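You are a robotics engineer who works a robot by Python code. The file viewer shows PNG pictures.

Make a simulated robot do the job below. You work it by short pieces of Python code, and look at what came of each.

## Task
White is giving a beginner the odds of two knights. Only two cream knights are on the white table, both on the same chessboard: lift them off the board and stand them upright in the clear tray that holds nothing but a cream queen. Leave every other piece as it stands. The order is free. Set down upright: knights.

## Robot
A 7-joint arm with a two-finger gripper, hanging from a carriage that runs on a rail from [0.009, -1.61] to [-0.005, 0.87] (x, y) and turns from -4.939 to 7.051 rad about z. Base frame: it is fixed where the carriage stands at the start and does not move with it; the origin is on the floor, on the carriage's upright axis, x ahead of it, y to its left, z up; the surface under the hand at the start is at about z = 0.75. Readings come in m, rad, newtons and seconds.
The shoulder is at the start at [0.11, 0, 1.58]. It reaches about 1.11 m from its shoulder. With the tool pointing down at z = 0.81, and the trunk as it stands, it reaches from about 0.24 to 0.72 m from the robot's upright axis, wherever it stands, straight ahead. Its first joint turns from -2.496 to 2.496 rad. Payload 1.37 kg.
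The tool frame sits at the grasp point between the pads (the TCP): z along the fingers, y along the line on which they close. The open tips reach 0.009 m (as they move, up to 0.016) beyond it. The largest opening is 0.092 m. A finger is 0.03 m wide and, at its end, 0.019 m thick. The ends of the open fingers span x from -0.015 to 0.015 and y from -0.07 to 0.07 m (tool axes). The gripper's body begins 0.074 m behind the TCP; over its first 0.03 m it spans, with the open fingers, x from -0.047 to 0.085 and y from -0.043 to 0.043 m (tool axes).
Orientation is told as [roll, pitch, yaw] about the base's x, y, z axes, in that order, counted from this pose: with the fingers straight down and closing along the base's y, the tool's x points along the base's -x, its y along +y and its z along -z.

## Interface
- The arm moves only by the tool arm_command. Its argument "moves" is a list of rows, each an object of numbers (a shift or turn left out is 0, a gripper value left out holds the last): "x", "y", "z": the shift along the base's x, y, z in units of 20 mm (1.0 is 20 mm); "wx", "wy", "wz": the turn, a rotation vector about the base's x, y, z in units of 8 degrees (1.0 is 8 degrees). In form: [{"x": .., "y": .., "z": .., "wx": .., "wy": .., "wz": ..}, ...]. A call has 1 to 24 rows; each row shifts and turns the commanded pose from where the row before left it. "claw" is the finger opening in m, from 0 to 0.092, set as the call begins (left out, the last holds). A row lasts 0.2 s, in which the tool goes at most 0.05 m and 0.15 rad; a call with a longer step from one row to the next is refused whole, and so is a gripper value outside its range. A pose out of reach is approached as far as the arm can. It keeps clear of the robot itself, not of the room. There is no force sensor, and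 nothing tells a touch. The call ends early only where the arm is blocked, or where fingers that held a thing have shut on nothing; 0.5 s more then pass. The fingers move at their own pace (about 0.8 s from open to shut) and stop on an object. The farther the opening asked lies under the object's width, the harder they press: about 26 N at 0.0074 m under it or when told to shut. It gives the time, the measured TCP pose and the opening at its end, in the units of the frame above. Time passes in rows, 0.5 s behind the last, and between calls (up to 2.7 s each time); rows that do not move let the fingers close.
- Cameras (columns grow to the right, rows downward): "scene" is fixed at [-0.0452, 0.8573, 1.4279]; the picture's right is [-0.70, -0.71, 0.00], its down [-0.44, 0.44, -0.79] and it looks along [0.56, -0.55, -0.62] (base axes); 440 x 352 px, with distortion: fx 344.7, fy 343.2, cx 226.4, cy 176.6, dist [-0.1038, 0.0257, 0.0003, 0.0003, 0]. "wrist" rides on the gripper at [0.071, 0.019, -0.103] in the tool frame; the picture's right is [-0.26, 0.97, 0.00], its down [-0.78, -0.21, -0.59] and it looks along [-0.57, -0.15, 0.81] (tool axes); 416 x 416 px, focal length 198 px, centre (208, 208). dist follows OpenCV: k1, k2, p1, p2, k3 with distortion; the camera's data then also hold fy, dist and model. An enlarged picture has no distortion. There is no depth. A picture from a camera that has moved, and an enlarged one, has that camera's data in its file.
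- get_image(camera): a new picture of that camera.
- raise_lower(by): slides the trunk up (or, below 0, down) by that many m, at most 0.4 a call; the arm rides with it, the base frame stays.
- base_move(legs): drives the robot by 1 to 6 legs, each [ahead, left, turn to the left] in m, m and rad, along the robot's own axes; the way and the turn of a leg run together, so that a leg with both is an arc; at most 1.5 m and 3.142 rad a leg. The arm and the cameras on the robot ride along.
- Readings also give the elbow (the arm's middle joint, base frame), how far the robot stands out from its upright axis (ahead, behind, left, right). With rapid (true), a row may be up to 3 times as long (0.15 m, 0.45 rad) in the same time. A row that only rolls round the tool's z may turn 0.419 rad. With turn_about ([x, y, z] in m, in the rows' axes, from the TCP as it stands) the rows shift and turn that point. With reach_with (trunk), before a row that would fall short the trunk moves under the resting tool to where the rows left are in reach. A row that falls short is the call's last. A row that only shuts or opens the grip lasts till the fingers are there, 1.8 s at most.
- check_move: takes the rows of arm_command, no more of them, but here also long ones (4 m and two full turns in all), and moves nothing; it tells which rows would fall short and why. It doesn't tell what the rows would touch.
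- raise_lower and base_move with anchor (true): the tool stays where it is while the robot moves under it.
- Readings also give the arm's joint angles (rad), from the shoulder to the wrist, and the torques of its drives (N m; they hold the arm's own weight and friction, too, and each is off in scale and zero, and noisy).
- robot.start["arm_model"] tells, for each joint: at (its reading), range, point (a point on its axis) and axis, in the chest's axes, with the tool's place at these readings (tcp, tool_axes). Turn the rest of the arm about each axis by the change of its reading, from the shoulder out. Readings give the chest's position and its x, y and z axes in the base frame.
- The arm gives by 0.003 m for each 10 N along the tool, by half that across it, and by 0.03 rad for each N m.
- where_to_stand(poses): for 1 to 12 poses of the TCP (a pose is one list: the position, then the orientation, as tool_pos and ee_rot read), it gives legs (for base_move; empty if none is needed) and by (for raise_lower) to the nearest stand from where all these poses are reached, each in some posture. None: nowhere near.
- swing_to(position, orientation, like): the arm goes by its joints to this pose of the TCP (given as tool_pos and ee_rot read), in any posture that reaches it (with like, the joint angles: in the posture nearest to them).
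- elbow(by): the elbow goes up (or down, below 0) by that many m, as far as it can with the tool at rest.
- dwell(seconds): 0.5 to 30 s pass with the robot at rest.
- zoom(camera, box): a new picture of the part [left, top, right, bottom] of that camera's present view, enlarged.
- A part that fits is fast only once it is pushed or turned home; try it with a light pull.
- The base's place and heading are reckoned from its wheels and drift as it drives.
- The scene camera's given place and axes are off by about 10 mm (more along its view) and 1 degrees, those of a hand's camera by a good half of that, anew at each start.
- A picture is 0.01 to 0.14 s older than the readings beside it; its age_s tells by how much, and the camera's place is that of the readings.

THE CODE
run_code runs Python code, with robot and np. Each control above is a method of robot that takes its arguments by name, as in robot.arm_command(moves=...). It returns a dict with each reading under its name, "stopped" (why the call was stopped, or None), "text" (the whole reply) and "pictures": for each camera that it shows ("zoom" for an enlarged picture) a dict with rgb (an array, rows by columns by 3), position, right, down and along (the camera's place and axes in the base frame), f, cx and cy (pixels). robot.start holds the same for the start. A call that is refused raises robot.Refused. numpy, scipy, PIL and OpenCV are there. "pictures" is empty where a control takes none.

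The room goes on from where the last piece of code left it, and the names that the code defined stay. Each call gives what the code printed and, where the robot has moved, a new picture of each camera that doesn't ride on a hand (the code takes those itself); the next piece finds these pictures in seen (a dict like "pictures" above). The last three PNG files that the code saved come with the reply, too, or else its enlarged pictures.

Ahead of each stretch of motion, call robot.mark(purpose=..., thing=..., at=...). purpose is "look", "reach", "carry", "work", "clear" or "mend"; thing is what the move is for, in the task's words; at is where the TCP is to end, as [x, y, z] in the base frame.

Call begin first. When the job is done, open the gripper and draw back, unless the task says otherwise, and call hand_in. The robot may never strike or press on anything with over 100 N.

Request:
begin()

```text
The code runs in /workdir/runs/start0.
time: 0.0
tool_pos: [0.569, 0.2689, 0.9555]
ee_rot: [0.0, 0.0, 0.0]
grip_width: 0.0916
joint angles: [-0.892, 0.154, 0.422, 0.386, 0.833, -0.672, 0.867]
joint torques: [-1.05, 14.22, 6.78, 2.67, 0.26, 0.09, 0.1]
elbow: [0.4203, 0.098, 1.1822]
trunk travel left (down, up): [-0.412, 0.169]
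robot x, y, heading: [-0.0015, 0.0042, 0.0]
stands out: [0.637, 0.14, 0.34, 0.109]
chest position: [0.0016, -0.0001, 1.4942]
chest axes: [[1.0, 0.0, 0.0], [0.0, 1.0, 0.0], [0.0, 0.0, 1.0]]
at 0 s; pictures: scene
```

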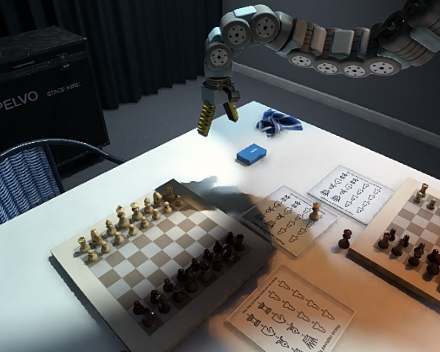

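```python
from PIL import Image
import json
print({k:v for k,v in robot.start.items() if k not in('pictures','text')})
print(robot.start['pictures'].keys())
def save(p,name,scale=1):
    im=Image.fromarray(p['rgb'])
    if scale!=1: im=im.resize((int(im.width*scale),int(im.height*scale)),Image.LANCZOS)
    im.save(name)
def meta(p): return {k:v for k,v in p.items() if k!='rgb'}
s0=robot.get_image(camera='scene')['pictures']['scene']; print(meta(s0))
w0=robot.get_image(camera='wrist')['pictures']['wrist']; print(meta(w0))
save(s0,'s0.png',3);save(w0,'w0.png',2)
z=robot.zoom(camera='scene',box=[60,170,200,282])['pictures']['zoom']; print(meta(z),z['rgb'].shape); save(z,'z1.png',2)
```

```text
{'stopped': None, 'time': 0.0, 'tool_pos': [0.569, 0.2689, 0.9555], 'ee_rot': [0.0, 0.0, 0.0], 'grip_width': 0.0916, 'joint angles': [-0.892, 0.154, 0.422, 0.386, 0.833, -0.672, 0.867], 'joint torques': [-1.05, 14.22, 6.78, 2.67, 0.26, 0.09, 0.1], 'elbow': [0.4203, 0.098, 1.1822], 'trunk travel left (down, up)': [-0.412, 0.169], 'robot x, y, heading': [-0.0015, 0.0042, 0.0], 'stands out': [0.637, 0.14, 0.34, 0.109], 'chest position': [0.0016, -0.0001, 1.4942], 'chest axes': [[1.0, 0.0, 0.0], [0.0, 1.0, 0.0], [0.0, 0.0, 1.0]], 'arm_model': {'at': [-0.89274, 0.15411, 0.42167, 0.38537, 0.83217, -0.67143, 0.86778], 'range': [[-2.46091, 2.46091], [-0.41888, 0.64577], [-0.62832, 0.62832], [-0.29671, 0.64577], [-2.86234, 2.86234], [-0.68068, 0.68068], [-3.00197, 3.00197]], 'point': [[0.11, 0.0, 0.085], [0.1295, 0.0243, -0.1323], [0.1878, 0.052, -0.249], [0.4233, 0.0972, -0.3122], [0.4631, 0.1442, -0.2829], [0.569, 0.2692, -0.3257], [0.569, 0.2692, -0.3857]], 'axis': [[0.0, 0.0, -1.0], [2.3363, -1.882, 0.0], [-1.1229, -1.3939, -0.8923], [1.2352, -2.7065, 2.6738], [0.5836, 0.6897, 0.4286], [2.2896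, -1.9384, 0.0018], [0.0002, -0.0007, -1.0]], 'slides': [False, False, False, False, False, False, False], 'tcp': [0.5691, 0.2691, -0.5387], 'tool_axes': [[-1.0, -0.0005, -0.0002], [-0.0005, 1.0, -0.0007], [0.0002, -0.0007, -1.0]]}}
dict_keys(['scene', 'wrist'])
{'position': array([-0.0452,  0.8573,  1.4279]), 'right': array([-0.7041, -0.7101,  0.    ]), 'down': array([-0.4393,  0.4357, -0.7856]), 'along': array([ 0.5578, -0.5532, -0.6187]), 'f': 344.7, 'cx': 226.4, 'cy': 176.6, 'fy': 343.2, 'dist': array([-0.1038,  0.0257,  0.0003,  0.0003,  0.    ]), 'model': 'radial', 'age_s': 0.035}
{'position': array([0.4971, 0.2902, 1.058 ]), 'right': array([ 0.2626,  0.9649, -0.0013]), 'down': array([ 0.7791, -0.2113,  0.5902]), 'along': array([ 0.5692, -0.156 , -0.8073]), 'f': 197.9, 'cx': 208.0, 'cy': 208.0, 'age_s': 0.042}
{'position': array([-0.0452,  0.8573,  1.4279]), 'right': array([-0.7041, -0.7101,  0.    ]), 'down': array([-0.4393,  0.4357, -0.7856]), 'along': array([ 0.5578, -0.5532, -0.6187]), 'f': 1040.3, 'cx': 519.5, 'cy': 20.4, 'age_s': 0.035} (351, 440, 3)
at 0 s; pictures: s0.png, w0.png, z1.png
```

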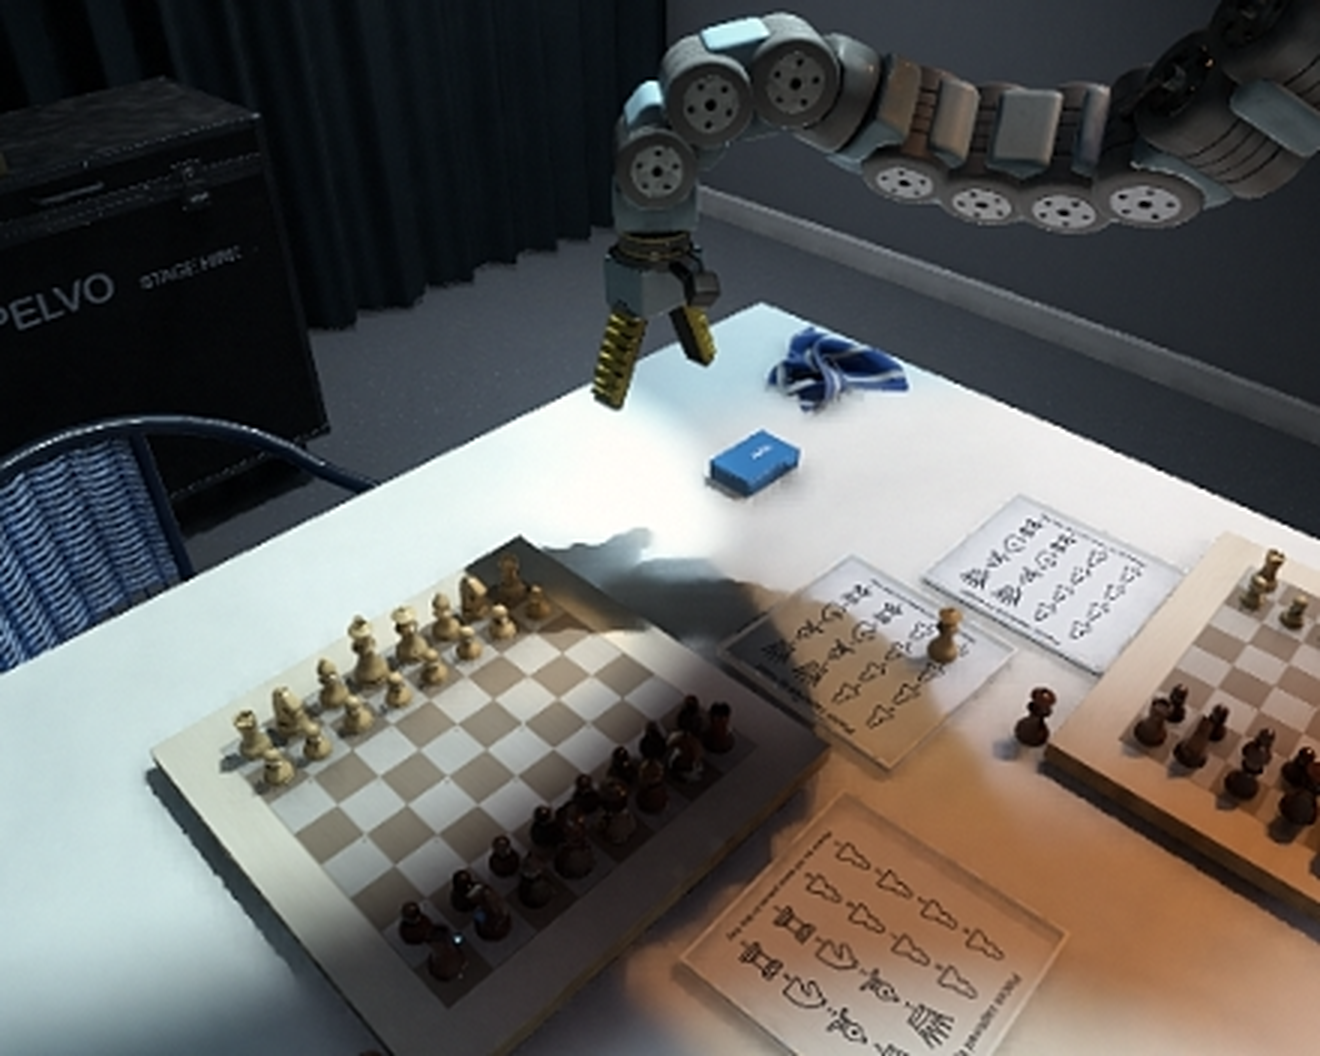

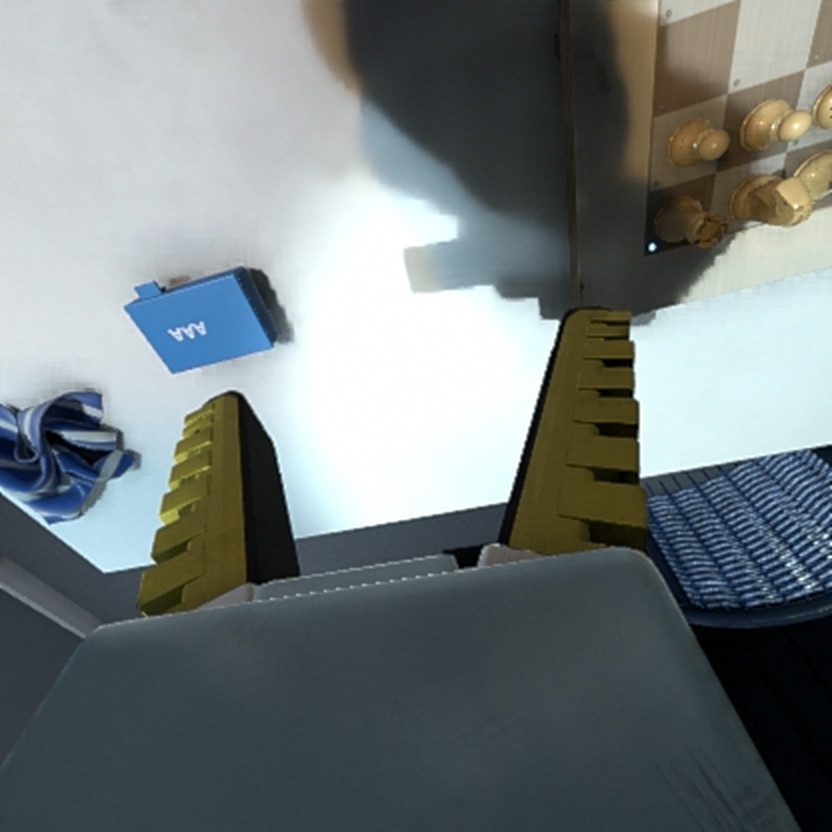

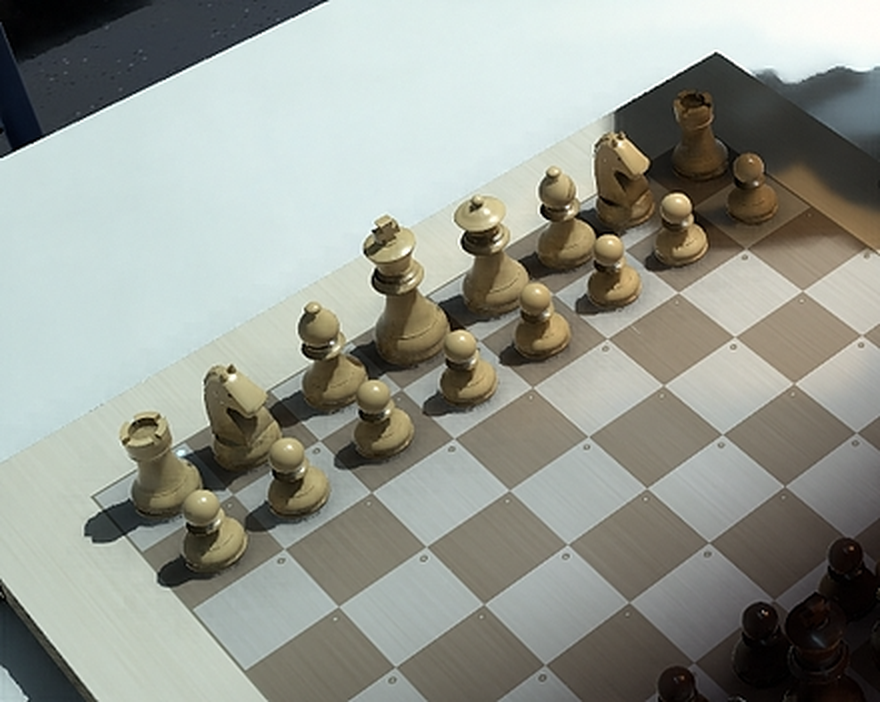

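```python
def zoom(cam,box,name,scale=2,gamma=1):
    z=robot.zoom(camera=cam,box=box)['pictures']['zoom']
    zz=dict(z); 
    if gamma!=1: zz['rgb']=(255*(z['rgb']/255.)**gamma).astype(np.uint8)
    save(zz,name,scale); return z
zt=zoom('scene',[235,175,345,263],'zt.png',2.5)
zt2=zoom('scene',[300,150,440,290],'zt2.png',2.5)
zt3=zoom('scene',[215,240,365,352],'zt3.png',2)
print(meta(zt))
```

```text
{'position': array([-0.0452,  0.8573,  1.4279]), 'right': array([-0.7041, -0.7101,  0.    ]), 'down': array([-0.4393,  0.4357, -0.7856]), 'along': array([ 0.5578, -0.5532, -0.6187]), 'f': 1342.9, 'cx': -32.2, 'cy': 6.4, 'age_s': 0.035}
at 0 s; pictures: zt.png, zt2.png, zt3.png
```

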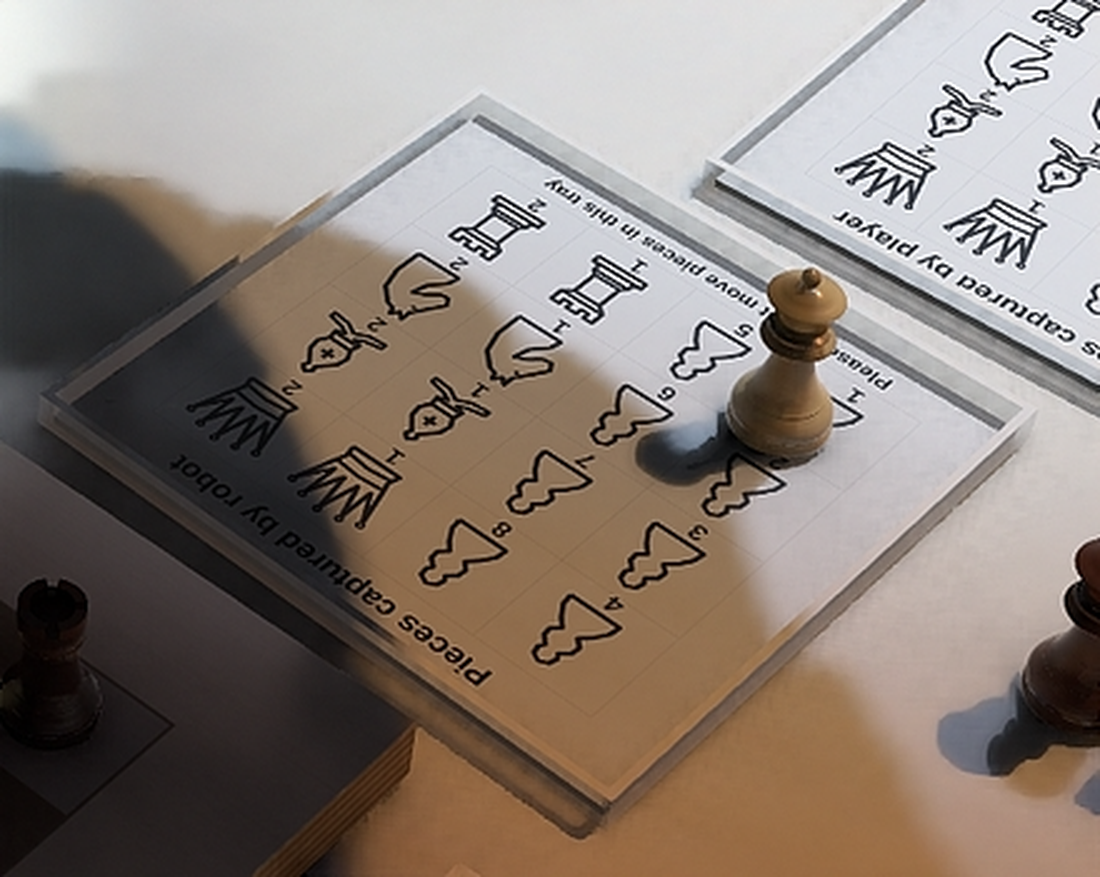

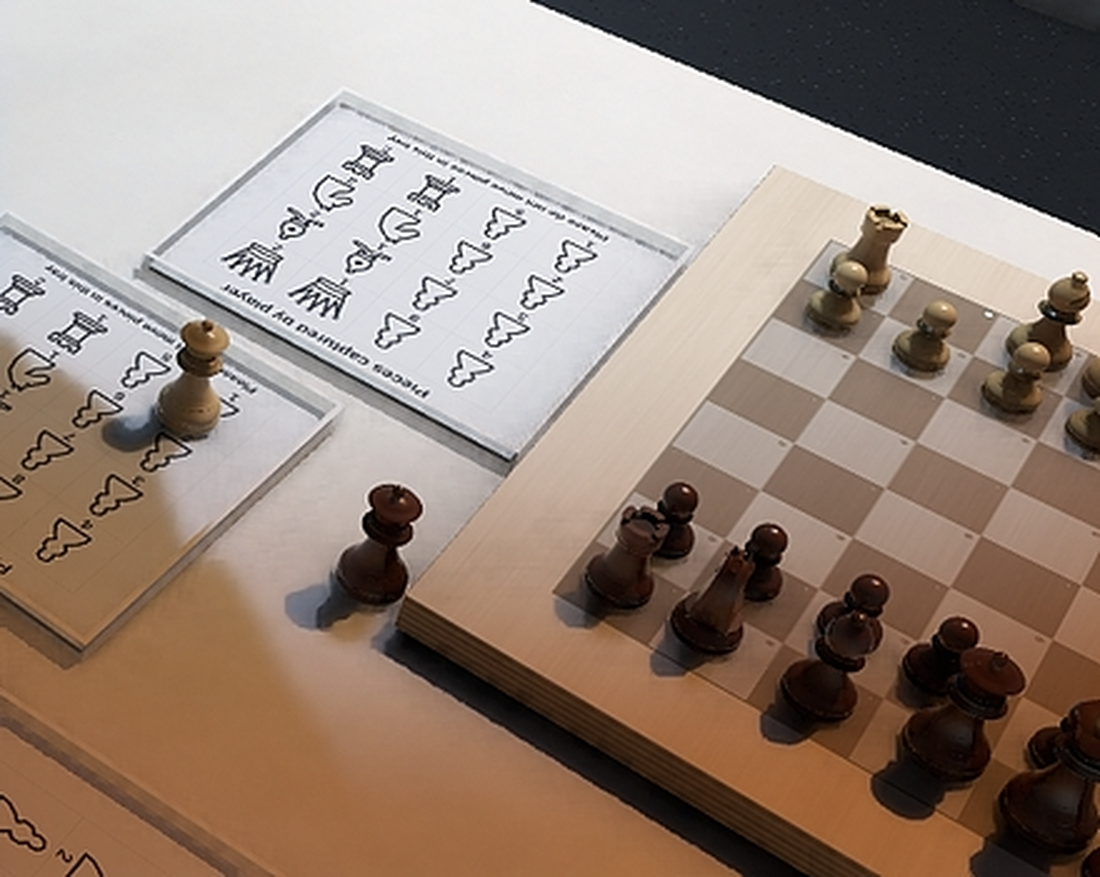

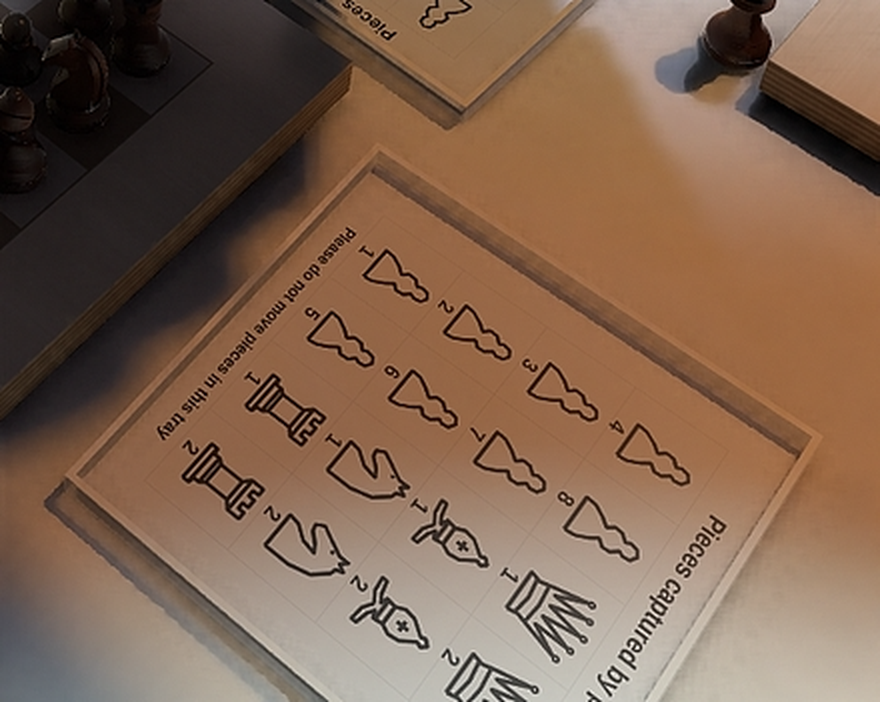

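```python
import cv2
def ray(p,u,v):
    if 'dist' in p:
        K=np.array([[p['f'],0,p['cx']],[0,p['fy'],p['cy']],[0,0,1]])
        x,y=cv2.undistortPoints(np.array([[[u,v]]],float),K,np.array(p['dist']))[0,0]
    else: x,y=(u-p['cx'])/p['f'],(v-p['cy'])/p['f']
    d=p['right']*x+p['down']*y+p['along']; return np.array(p['position']),d/np.linalg.norm(d)
def onz(p,u,v,z):
    o,d=ray(p,u,v); return o+d*(z-o[2])/d[2]
def proj(p,X):
    X=np.atleast_2d(X)-p['position']; z=X@p['along']; x=X@p['right']/z; y=X@p['down']/z
    if 'dist' in p:
        k1,k2,p1,p2,k3=p['dist']; r=x*x+y*y; s=1+k1*r+k2*r*r
        x,y=x*s+2*p1*x*y+p2*(r+2*x*x),y*s+p1*(r+2*y*y)+2*p2*x*y
    return np.c_[p['cx']+p['f']*x,p['cy']+p.get('fy',p['f'])*y]
zA=zoom('scene',[128,172,188,220],'zA.png',2.5,0.7)
zB=zoom('scene',[66,216,126,264],'zB.png',2.5,0.8)
zW=zoom('wrist',[306,25,416,135],'zW.png',2.5,0.8)
for z in (zA,zB,zW): print(meta(z),z['rgb'].shape)
```

```text
{'position': array([-0.0452,  0.8573,  1.4279]), 'right': array([-0.7041, -0.7101,  0.    ]), 'down': array([-0.4393,  0.4357, -0.7856]), 'along': array([ 0.5578, -0.5532, -0.6187]), 'f': 2483.8, 'cx': 716.4, 'cy': 33.5, 'age_s': 0.035} (351, 440, 3)
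{'position': array([-0.0452,  0.8573,  1.4279]), 'right': array([-0.7041, -0.7101,  0.    ]), 'down': array([-0.4393,  0.4357, -0.7856]), 'along': array([ 0.5578, -0.5532, -0.6187]), 'f': 2379.0, 'cx': 1139.8, 'cy': -274.5, 'age_s': 0.035} (351, 440, 3)
{'position': array([0.4971, 0.2902, 1.058 ]), 'right': array([ 0.2626,  0.9649, -0.0013]), 'down': array([ 0.7791, -0.2113,  0.5902]), 'along': array([ 0.5692, -0.156 , -0.8073]), 'f': 748.3, 'cx': -370.6, 'cy': 692.1, 'age_s': 0.042} (416, 416, 3)
at 0 s; pictures: zA.png, zB.png, zW.png
```

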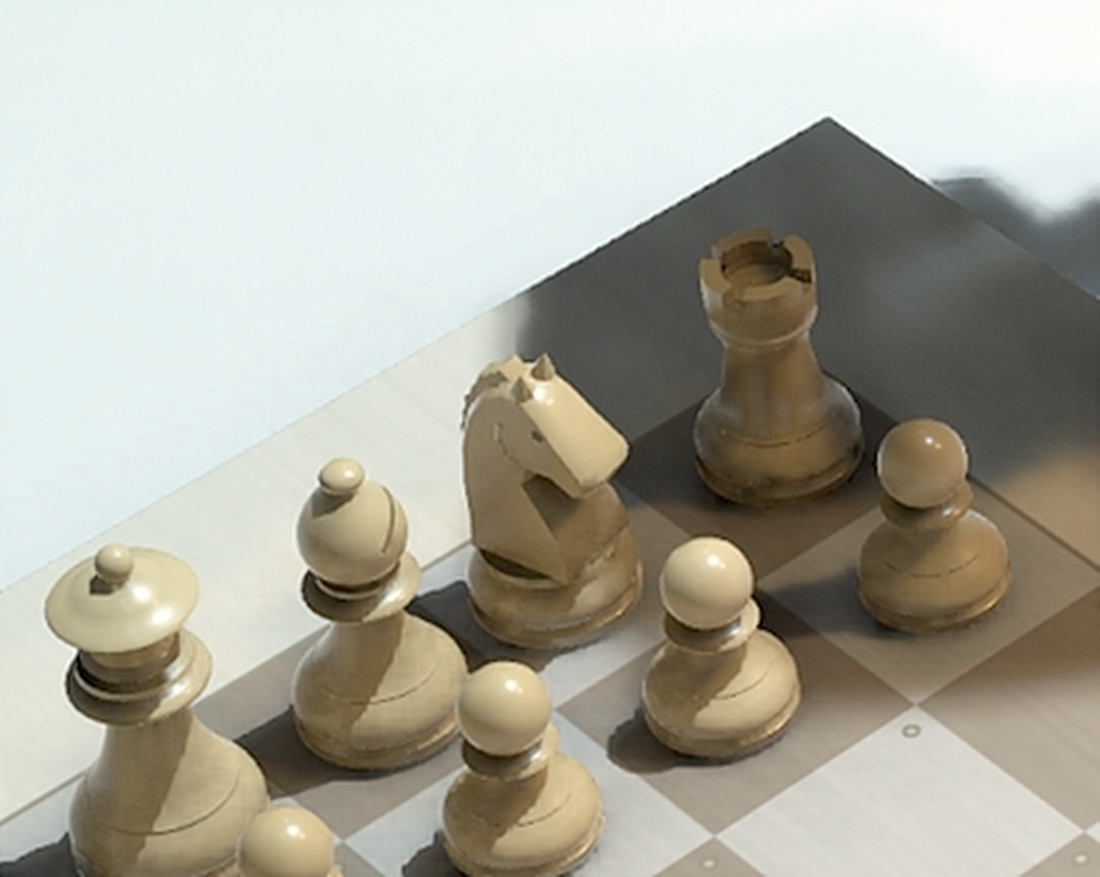

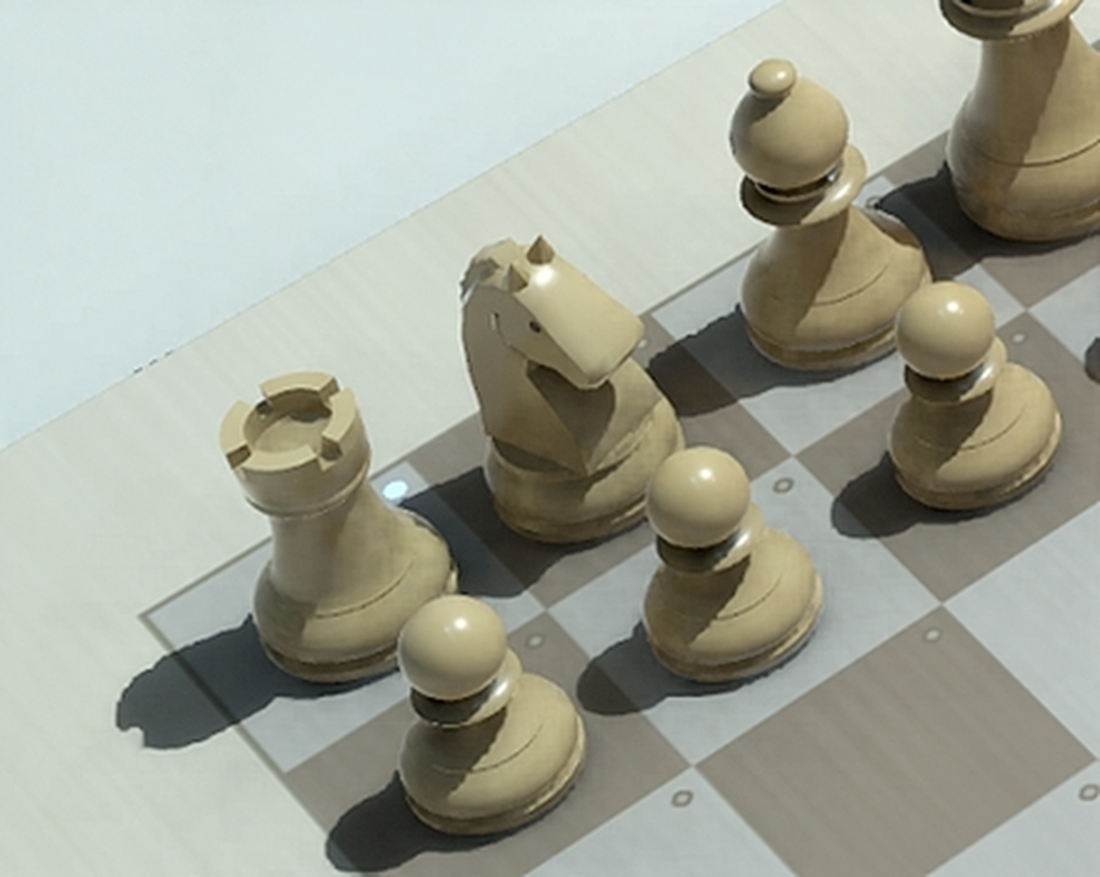

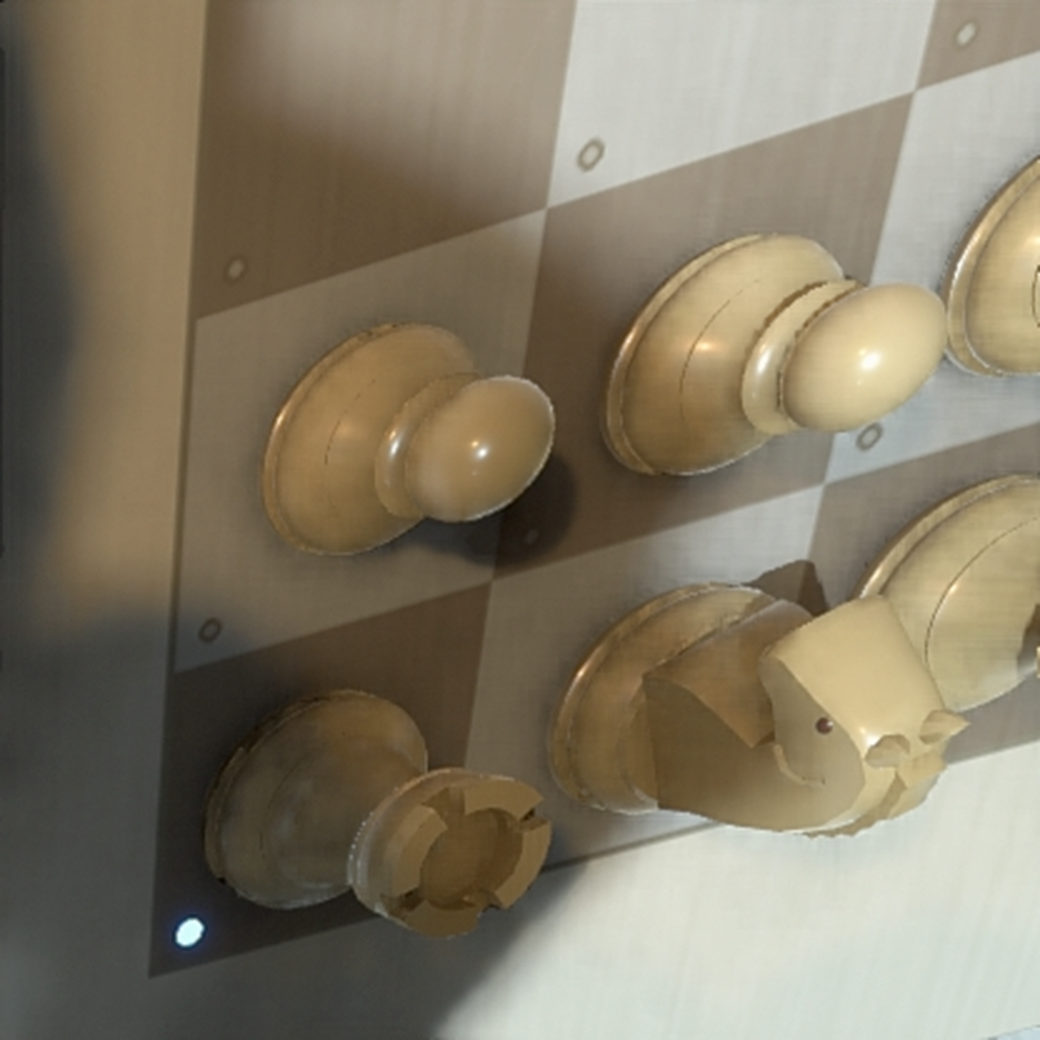

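```python
def px(u,v,s=2.5): return ((u+.5)/s-.5,(v+.5)/s-.5)
def tri(obs):
    A=np.zeros((3,3));b=np.zeros(3);R=[]
    for p,(u,v) in obs:
        o,d=ray(p,u,v);M=np.eye(3)-np.outer(d,d);A+=M;b+=M@o;R.append((M,o))
    X=np.linalg.solve(A,b);return X,[round(float(np.linalg.norm(M@(X-o))),4) for M,o in R]
np.set_printoptions(precision=4,suppress=True)
print(tri([(zA,px(916,704)),(zW,px(547,208))]))
print(tri([(zA,px(716,836)),(zW,px(915,91))]))
print('ear1',tri([(zA,px(546,353)),(zW,px(912,752))]))
print('ear2',tri([(zA,px(521,377)),(zW,px(970,723))]))
print('pawn a',tri([(zA,px(922,463)),(zW,px(481,448))]))
print('pawn b',tri([(zA,px(706,583)),(zW,px(864,357))]))
for uv in [(150,976),(176,672),(197,320),(493,580),(547,208),(825,484),(915,91)]: print(onz(zW,*px(*uv),0.77))
for uv in [(916,704),(716,836),(1086,833)]: print(onz(zA,*px(*uv),0.77))
for uv in [(140,615),(546,610),(694,766),(792,456),(943,604),(1028,312)]: print(onz(zB,*px(*uv),0.77))
zC=zoom('scene',[70,180,260,335],'zC.png',2.5,0.6)
```

```text
(array([0.5321, 0.468 , 0.7671]), [0.0037, 0.0037])
(array([0.5313, 0.5072, 0.7672]), [0.003, 0.003])
ear1 (array([0.5908, 0.4889, 0.8144]), [0.0024, 0.0024])
ear2 (array([0.5893, 0.4947, 0.8141]), [0.0024, 0.0024])
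pawn a (array([0.551 , 0.4493, 0.7923]), [0.0035, 0.0035])
pawn b (array([0.5527, 0.4896, 0.7926]), [0.003, 0.003])
[0.6088 0.4235 0.77  ]
[0.5684 0.4243 0.77  ]
[0.5291 0.4241 0.77  ]
[0.5682 0.4637 0.77  ]
[0.5288 0.4635 0.77  ]
[0.5679 0.5029 0.77  ]
[0.5285 0.5028 0.77  ]
[0.5336 0.4707 0.77  ]
[0.5324 0.5094 0.77  ]
[0.4942 0.47   0.77  ]
[0.6061 0.7455 0.77  ]
[0.567  0.7047 0.77  ]
[0.5278 0.7035 0.77  ]
[0.568  0.6659 0.77  ]
[0.5287 0.6647 0.77  ]
[0.5683 0.6271 0.77  ]
at 0 s; pictures: zC.png
```

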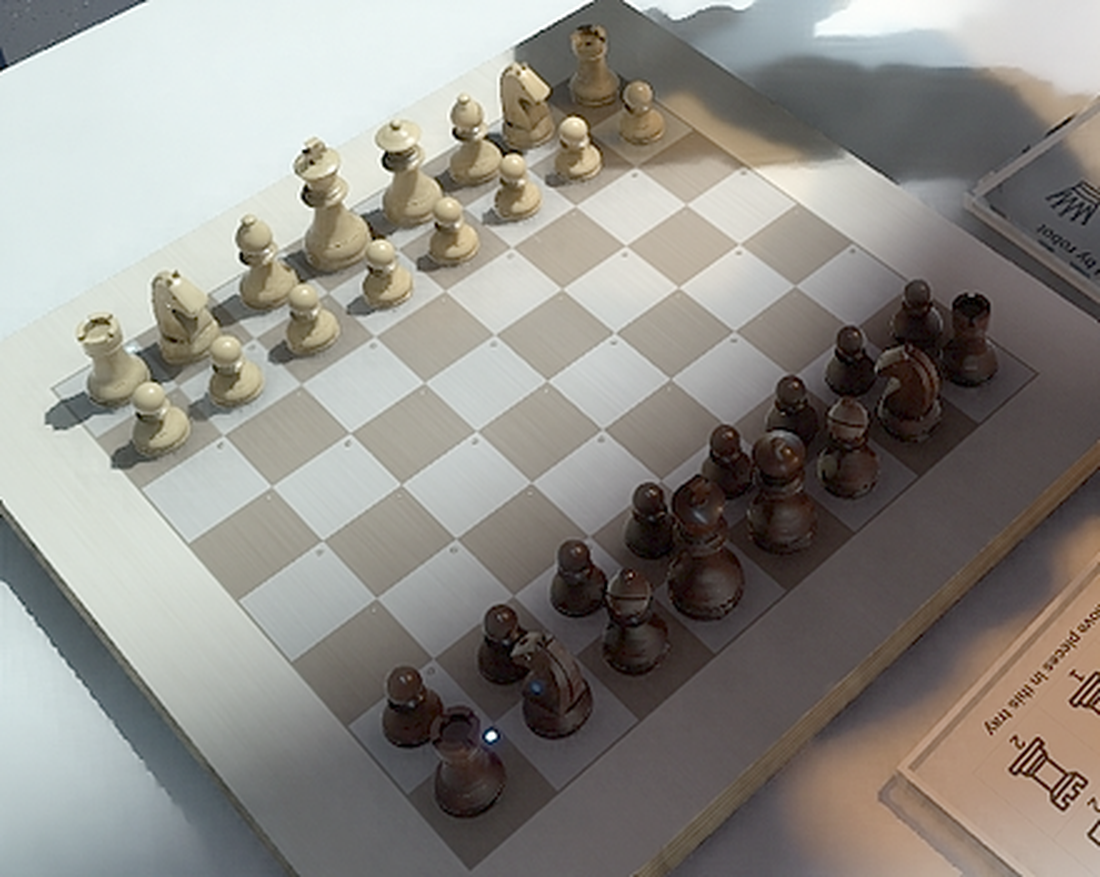

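```python
zG=zoom('scene',[180,78,260,142],'zG.png',2.5,0.6)
zF1=zoom('wrist',[55,185,180,310],'zF1.png',2.5,0.7)
zF2=zoom('wrist',[220,145,360,285],'zF2.png',2.5,0.7)
```

```text
at 0 s; pictures: zG.png, zF1.png, zF2.png
```

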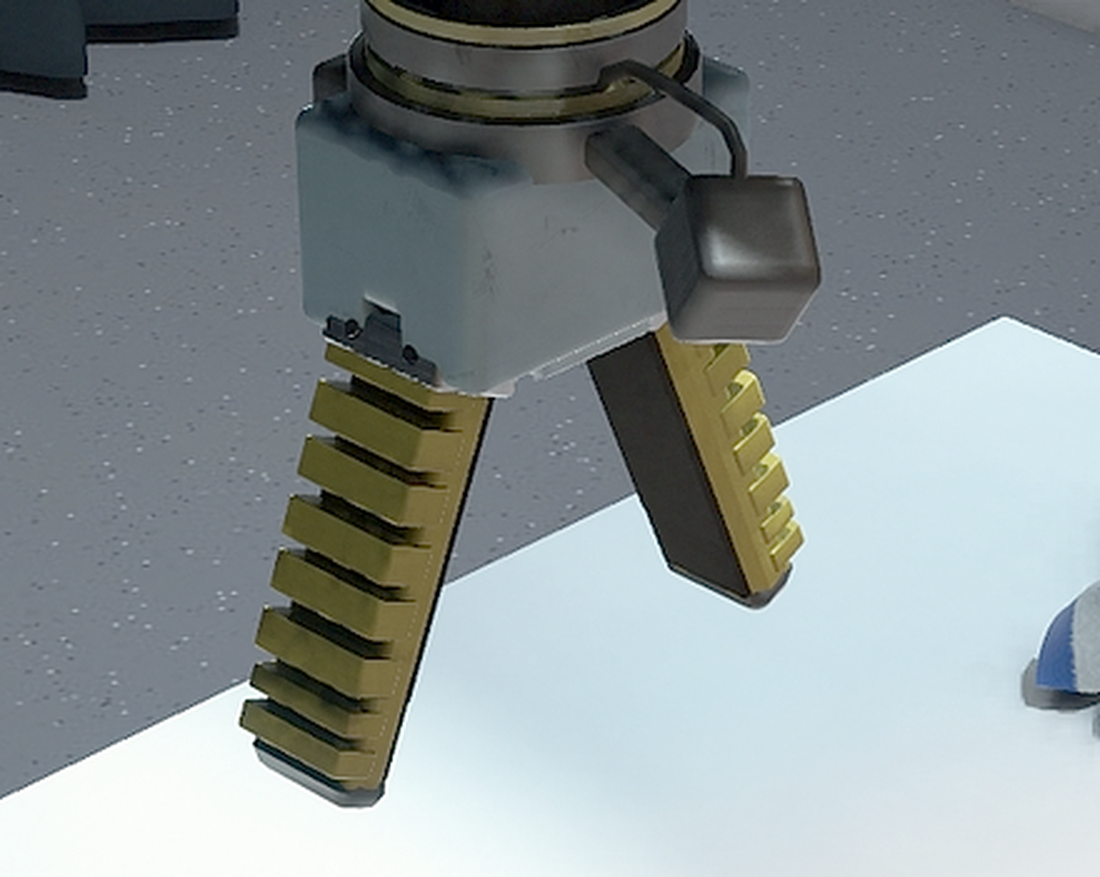

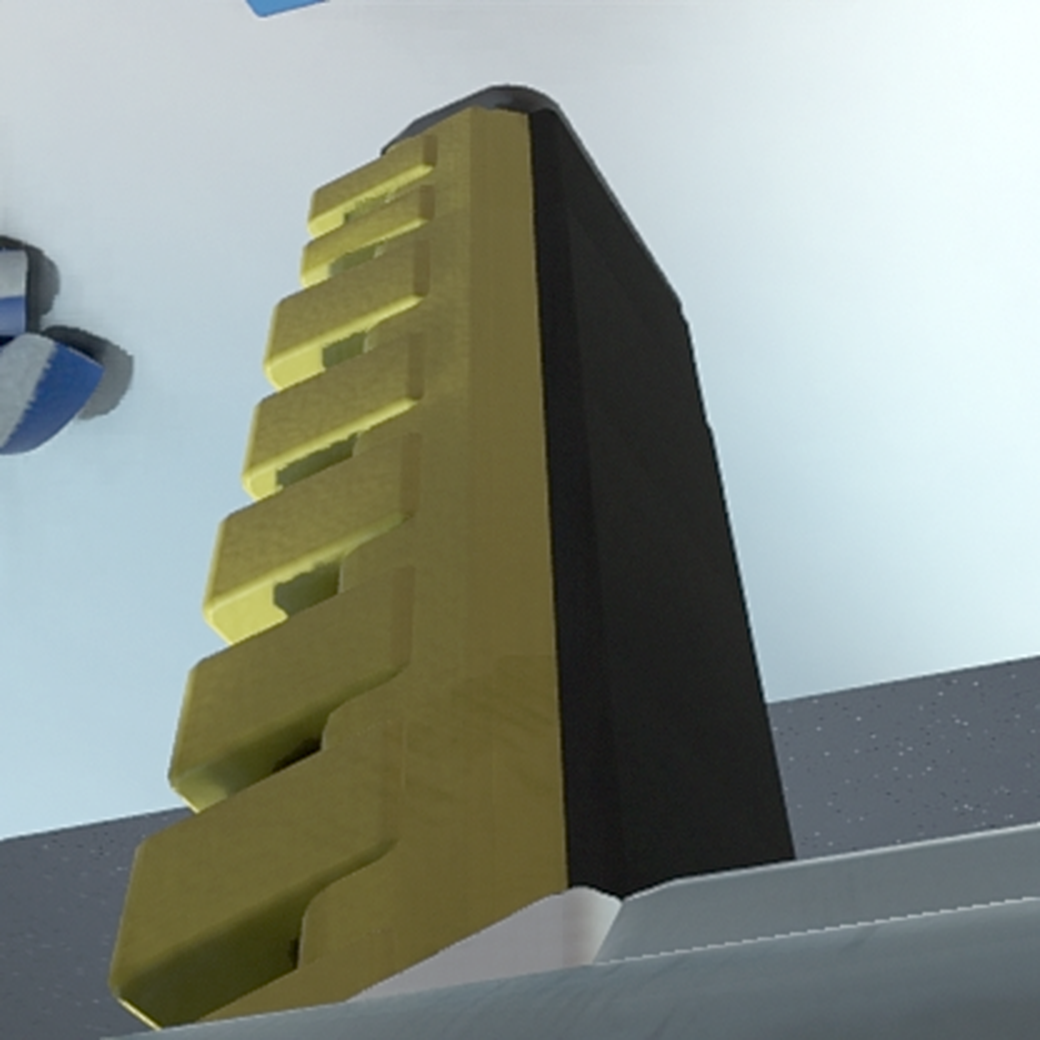

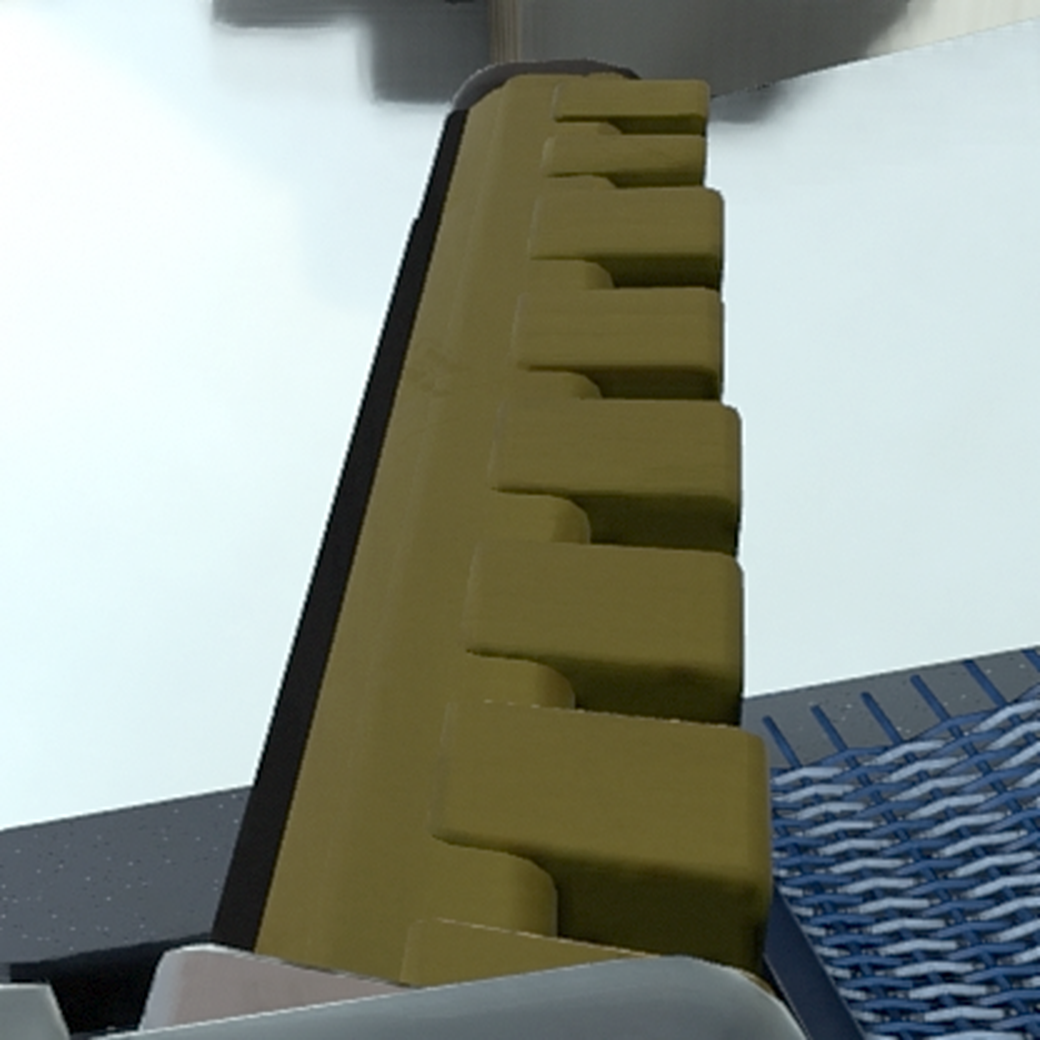

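```python
from scipy.spatial.transform import Rotation as Ro
from scipy.optimize import least_squares
T0=np.array(robot.start['tool_pos'])
def onx(p,u,v,x):
    o,d=ray(p,u,v); return o+d*(x-o[0])/d[0]
print('right finger outer')
for uv in [(708,82),(706,118),(706,137),(722,192),(720,252),(722,292),(740,408),(742,556),(765,735),(768,875)]: print(uv,onx(zF2,*px(*uv),T0[0]-0.015)-T0)
print('inner (x 0.012)')
for uv in [(450,112),(415,220),(213,940),(520,62),(640,76)]: print(uv,onx(zF2,*px(*uv),T0[0]-0.012)-T0)
print('left')
for uv in [(314,192),(307,222),(304,246),(274,305),(258,404),(222,520),(192,665),(138,845)]: print(uv,onx(zF1,*px(*uv),T0[0]-0.015)-T0)
for uv in [(555,108),(570,230),(620,895),(510,86),(384,148)]: print(uv,onx(zF1,*px(*uv),T0[0]-0.012)-T0)

# grid corners
def refine(p,uv,w=5):
    g=cv2.cvtColor(p['rgb'],cv2.COLOR_RGB2GRAY).astype(np.float32)
    c=np.array([[uv]],np.float32)
    cv2.cornerSubPix(g,c,(w,w),(-1,-1),(3,50,1e-3)); return c[0,0].astype(float)
src=np.array([[1,2],[7,2],[7,5],[1,5]],np.float32); dst=np.array([px(637,166),px(226,435),px(377,597),px(797,285)],np.float32)
H=cv2.getPerspectiveTransform(src,dst)
sc_obs=[]
for i in range(1,8):
    for j in range(2,6):
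        q=H@[i,j,1]; q=q[:2]/q[2]; r=refine(zC,q,3)
        if np.linalg.norm(r-q)<1.2: sc_obs.append((zC,(i,j),r))
for ij,uv in [((1,2),(916,704)),((2,2),(716,836))]: sc_obs.append((zA,ij,refine(zA,px(*uv))))
for ij,uv in [((7,1),(546,610)),((7,2),(694,766)),((6,1),(792,456)),((6,2),(943,604)),((5,1),(1028,312))]: sc_obs.append((zB,ij,refine(zB,px(*uv))))
w_obs=[(zW,ij,refine(zW,px(*uv))) for ij,uv in [((1,1),(493,580)),((1,2),(547,208)),((2,1),(825,484)),((2,2),(915,91))]]
print(len(sc_obs))
```

```text
right finger outer
(708, 82) [-0.015   0.0688 -0.0057]
(706, 118) [-0.015   0.0664 -0.0003]
(706, 137) [-0.015   0.0652  0.0025]
(722, 192) [-0.015   0.063   0.0103]
(720, 252) [-0.015   0.0599  0.0174]
(722, 292) [-0.015   0.0581  0.0219]
(740, 408) [-0.015   0.0542  0.0334]
(742, 556) [-0.015   0.0494  0.0449]
(765, 735) [-0.015   0.0454  0.0563]
(768, 875) [-0.015   0.0424  0.0634]
inner (x 0.012)
(450, 112) [-0.012   0.0526 -0.0171]
(415, 220) [-0.012   0.0452 -0.0006]
(213, 940) [-0.012   0.0195  0.0601]
(520, 62) [-0.012   0.0604 -0.0233]
(640, 76) [-0.012   0.0675 -0.0153]
left
(314, 192) [-0.015  -0.077  -0.0078]
(307, 222) [-0.015 -0.075 -0.003]
(304, 246) [-0.015  -0.0733  0.0007]
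(274, 305) [-0.015  -0.0716  0.0084]
(258, 404) [-0.015  -0.066   0.0206]
(222, 520) [-0.015  -0.062   0.0321]
(192, 665) [-0.015  -0.0567  0.0441]
(138, 845) [-0.015  -0.0526  0.0558]
(555, 108) [-0.012  -0.0605 -0.0183]
(570, 230) [-0.012  -0.051   0.0025]
(620, 895) [-0.012  -0.026   0.0608]
(510, 86) [-0.012  -0.0677 -0.0249]
(384, 148) [-0.012  -0.0777 -0.0187]
35
at 0 s; pictures: none, as the robot has not moved
```

```python
zS1=zoom('scene',[220,130,280,178],'zS1.png',2.5,1)
zW1=zoom('wrist',[50,110,150,210],'zW1.png',2.5,1)
zW2=zoom('wrist',[15,245,85,315],'zW2.png',2.5,1)
```

```text
at 0 s; pictures: zS1.png, zW1.png, zW2.png
```

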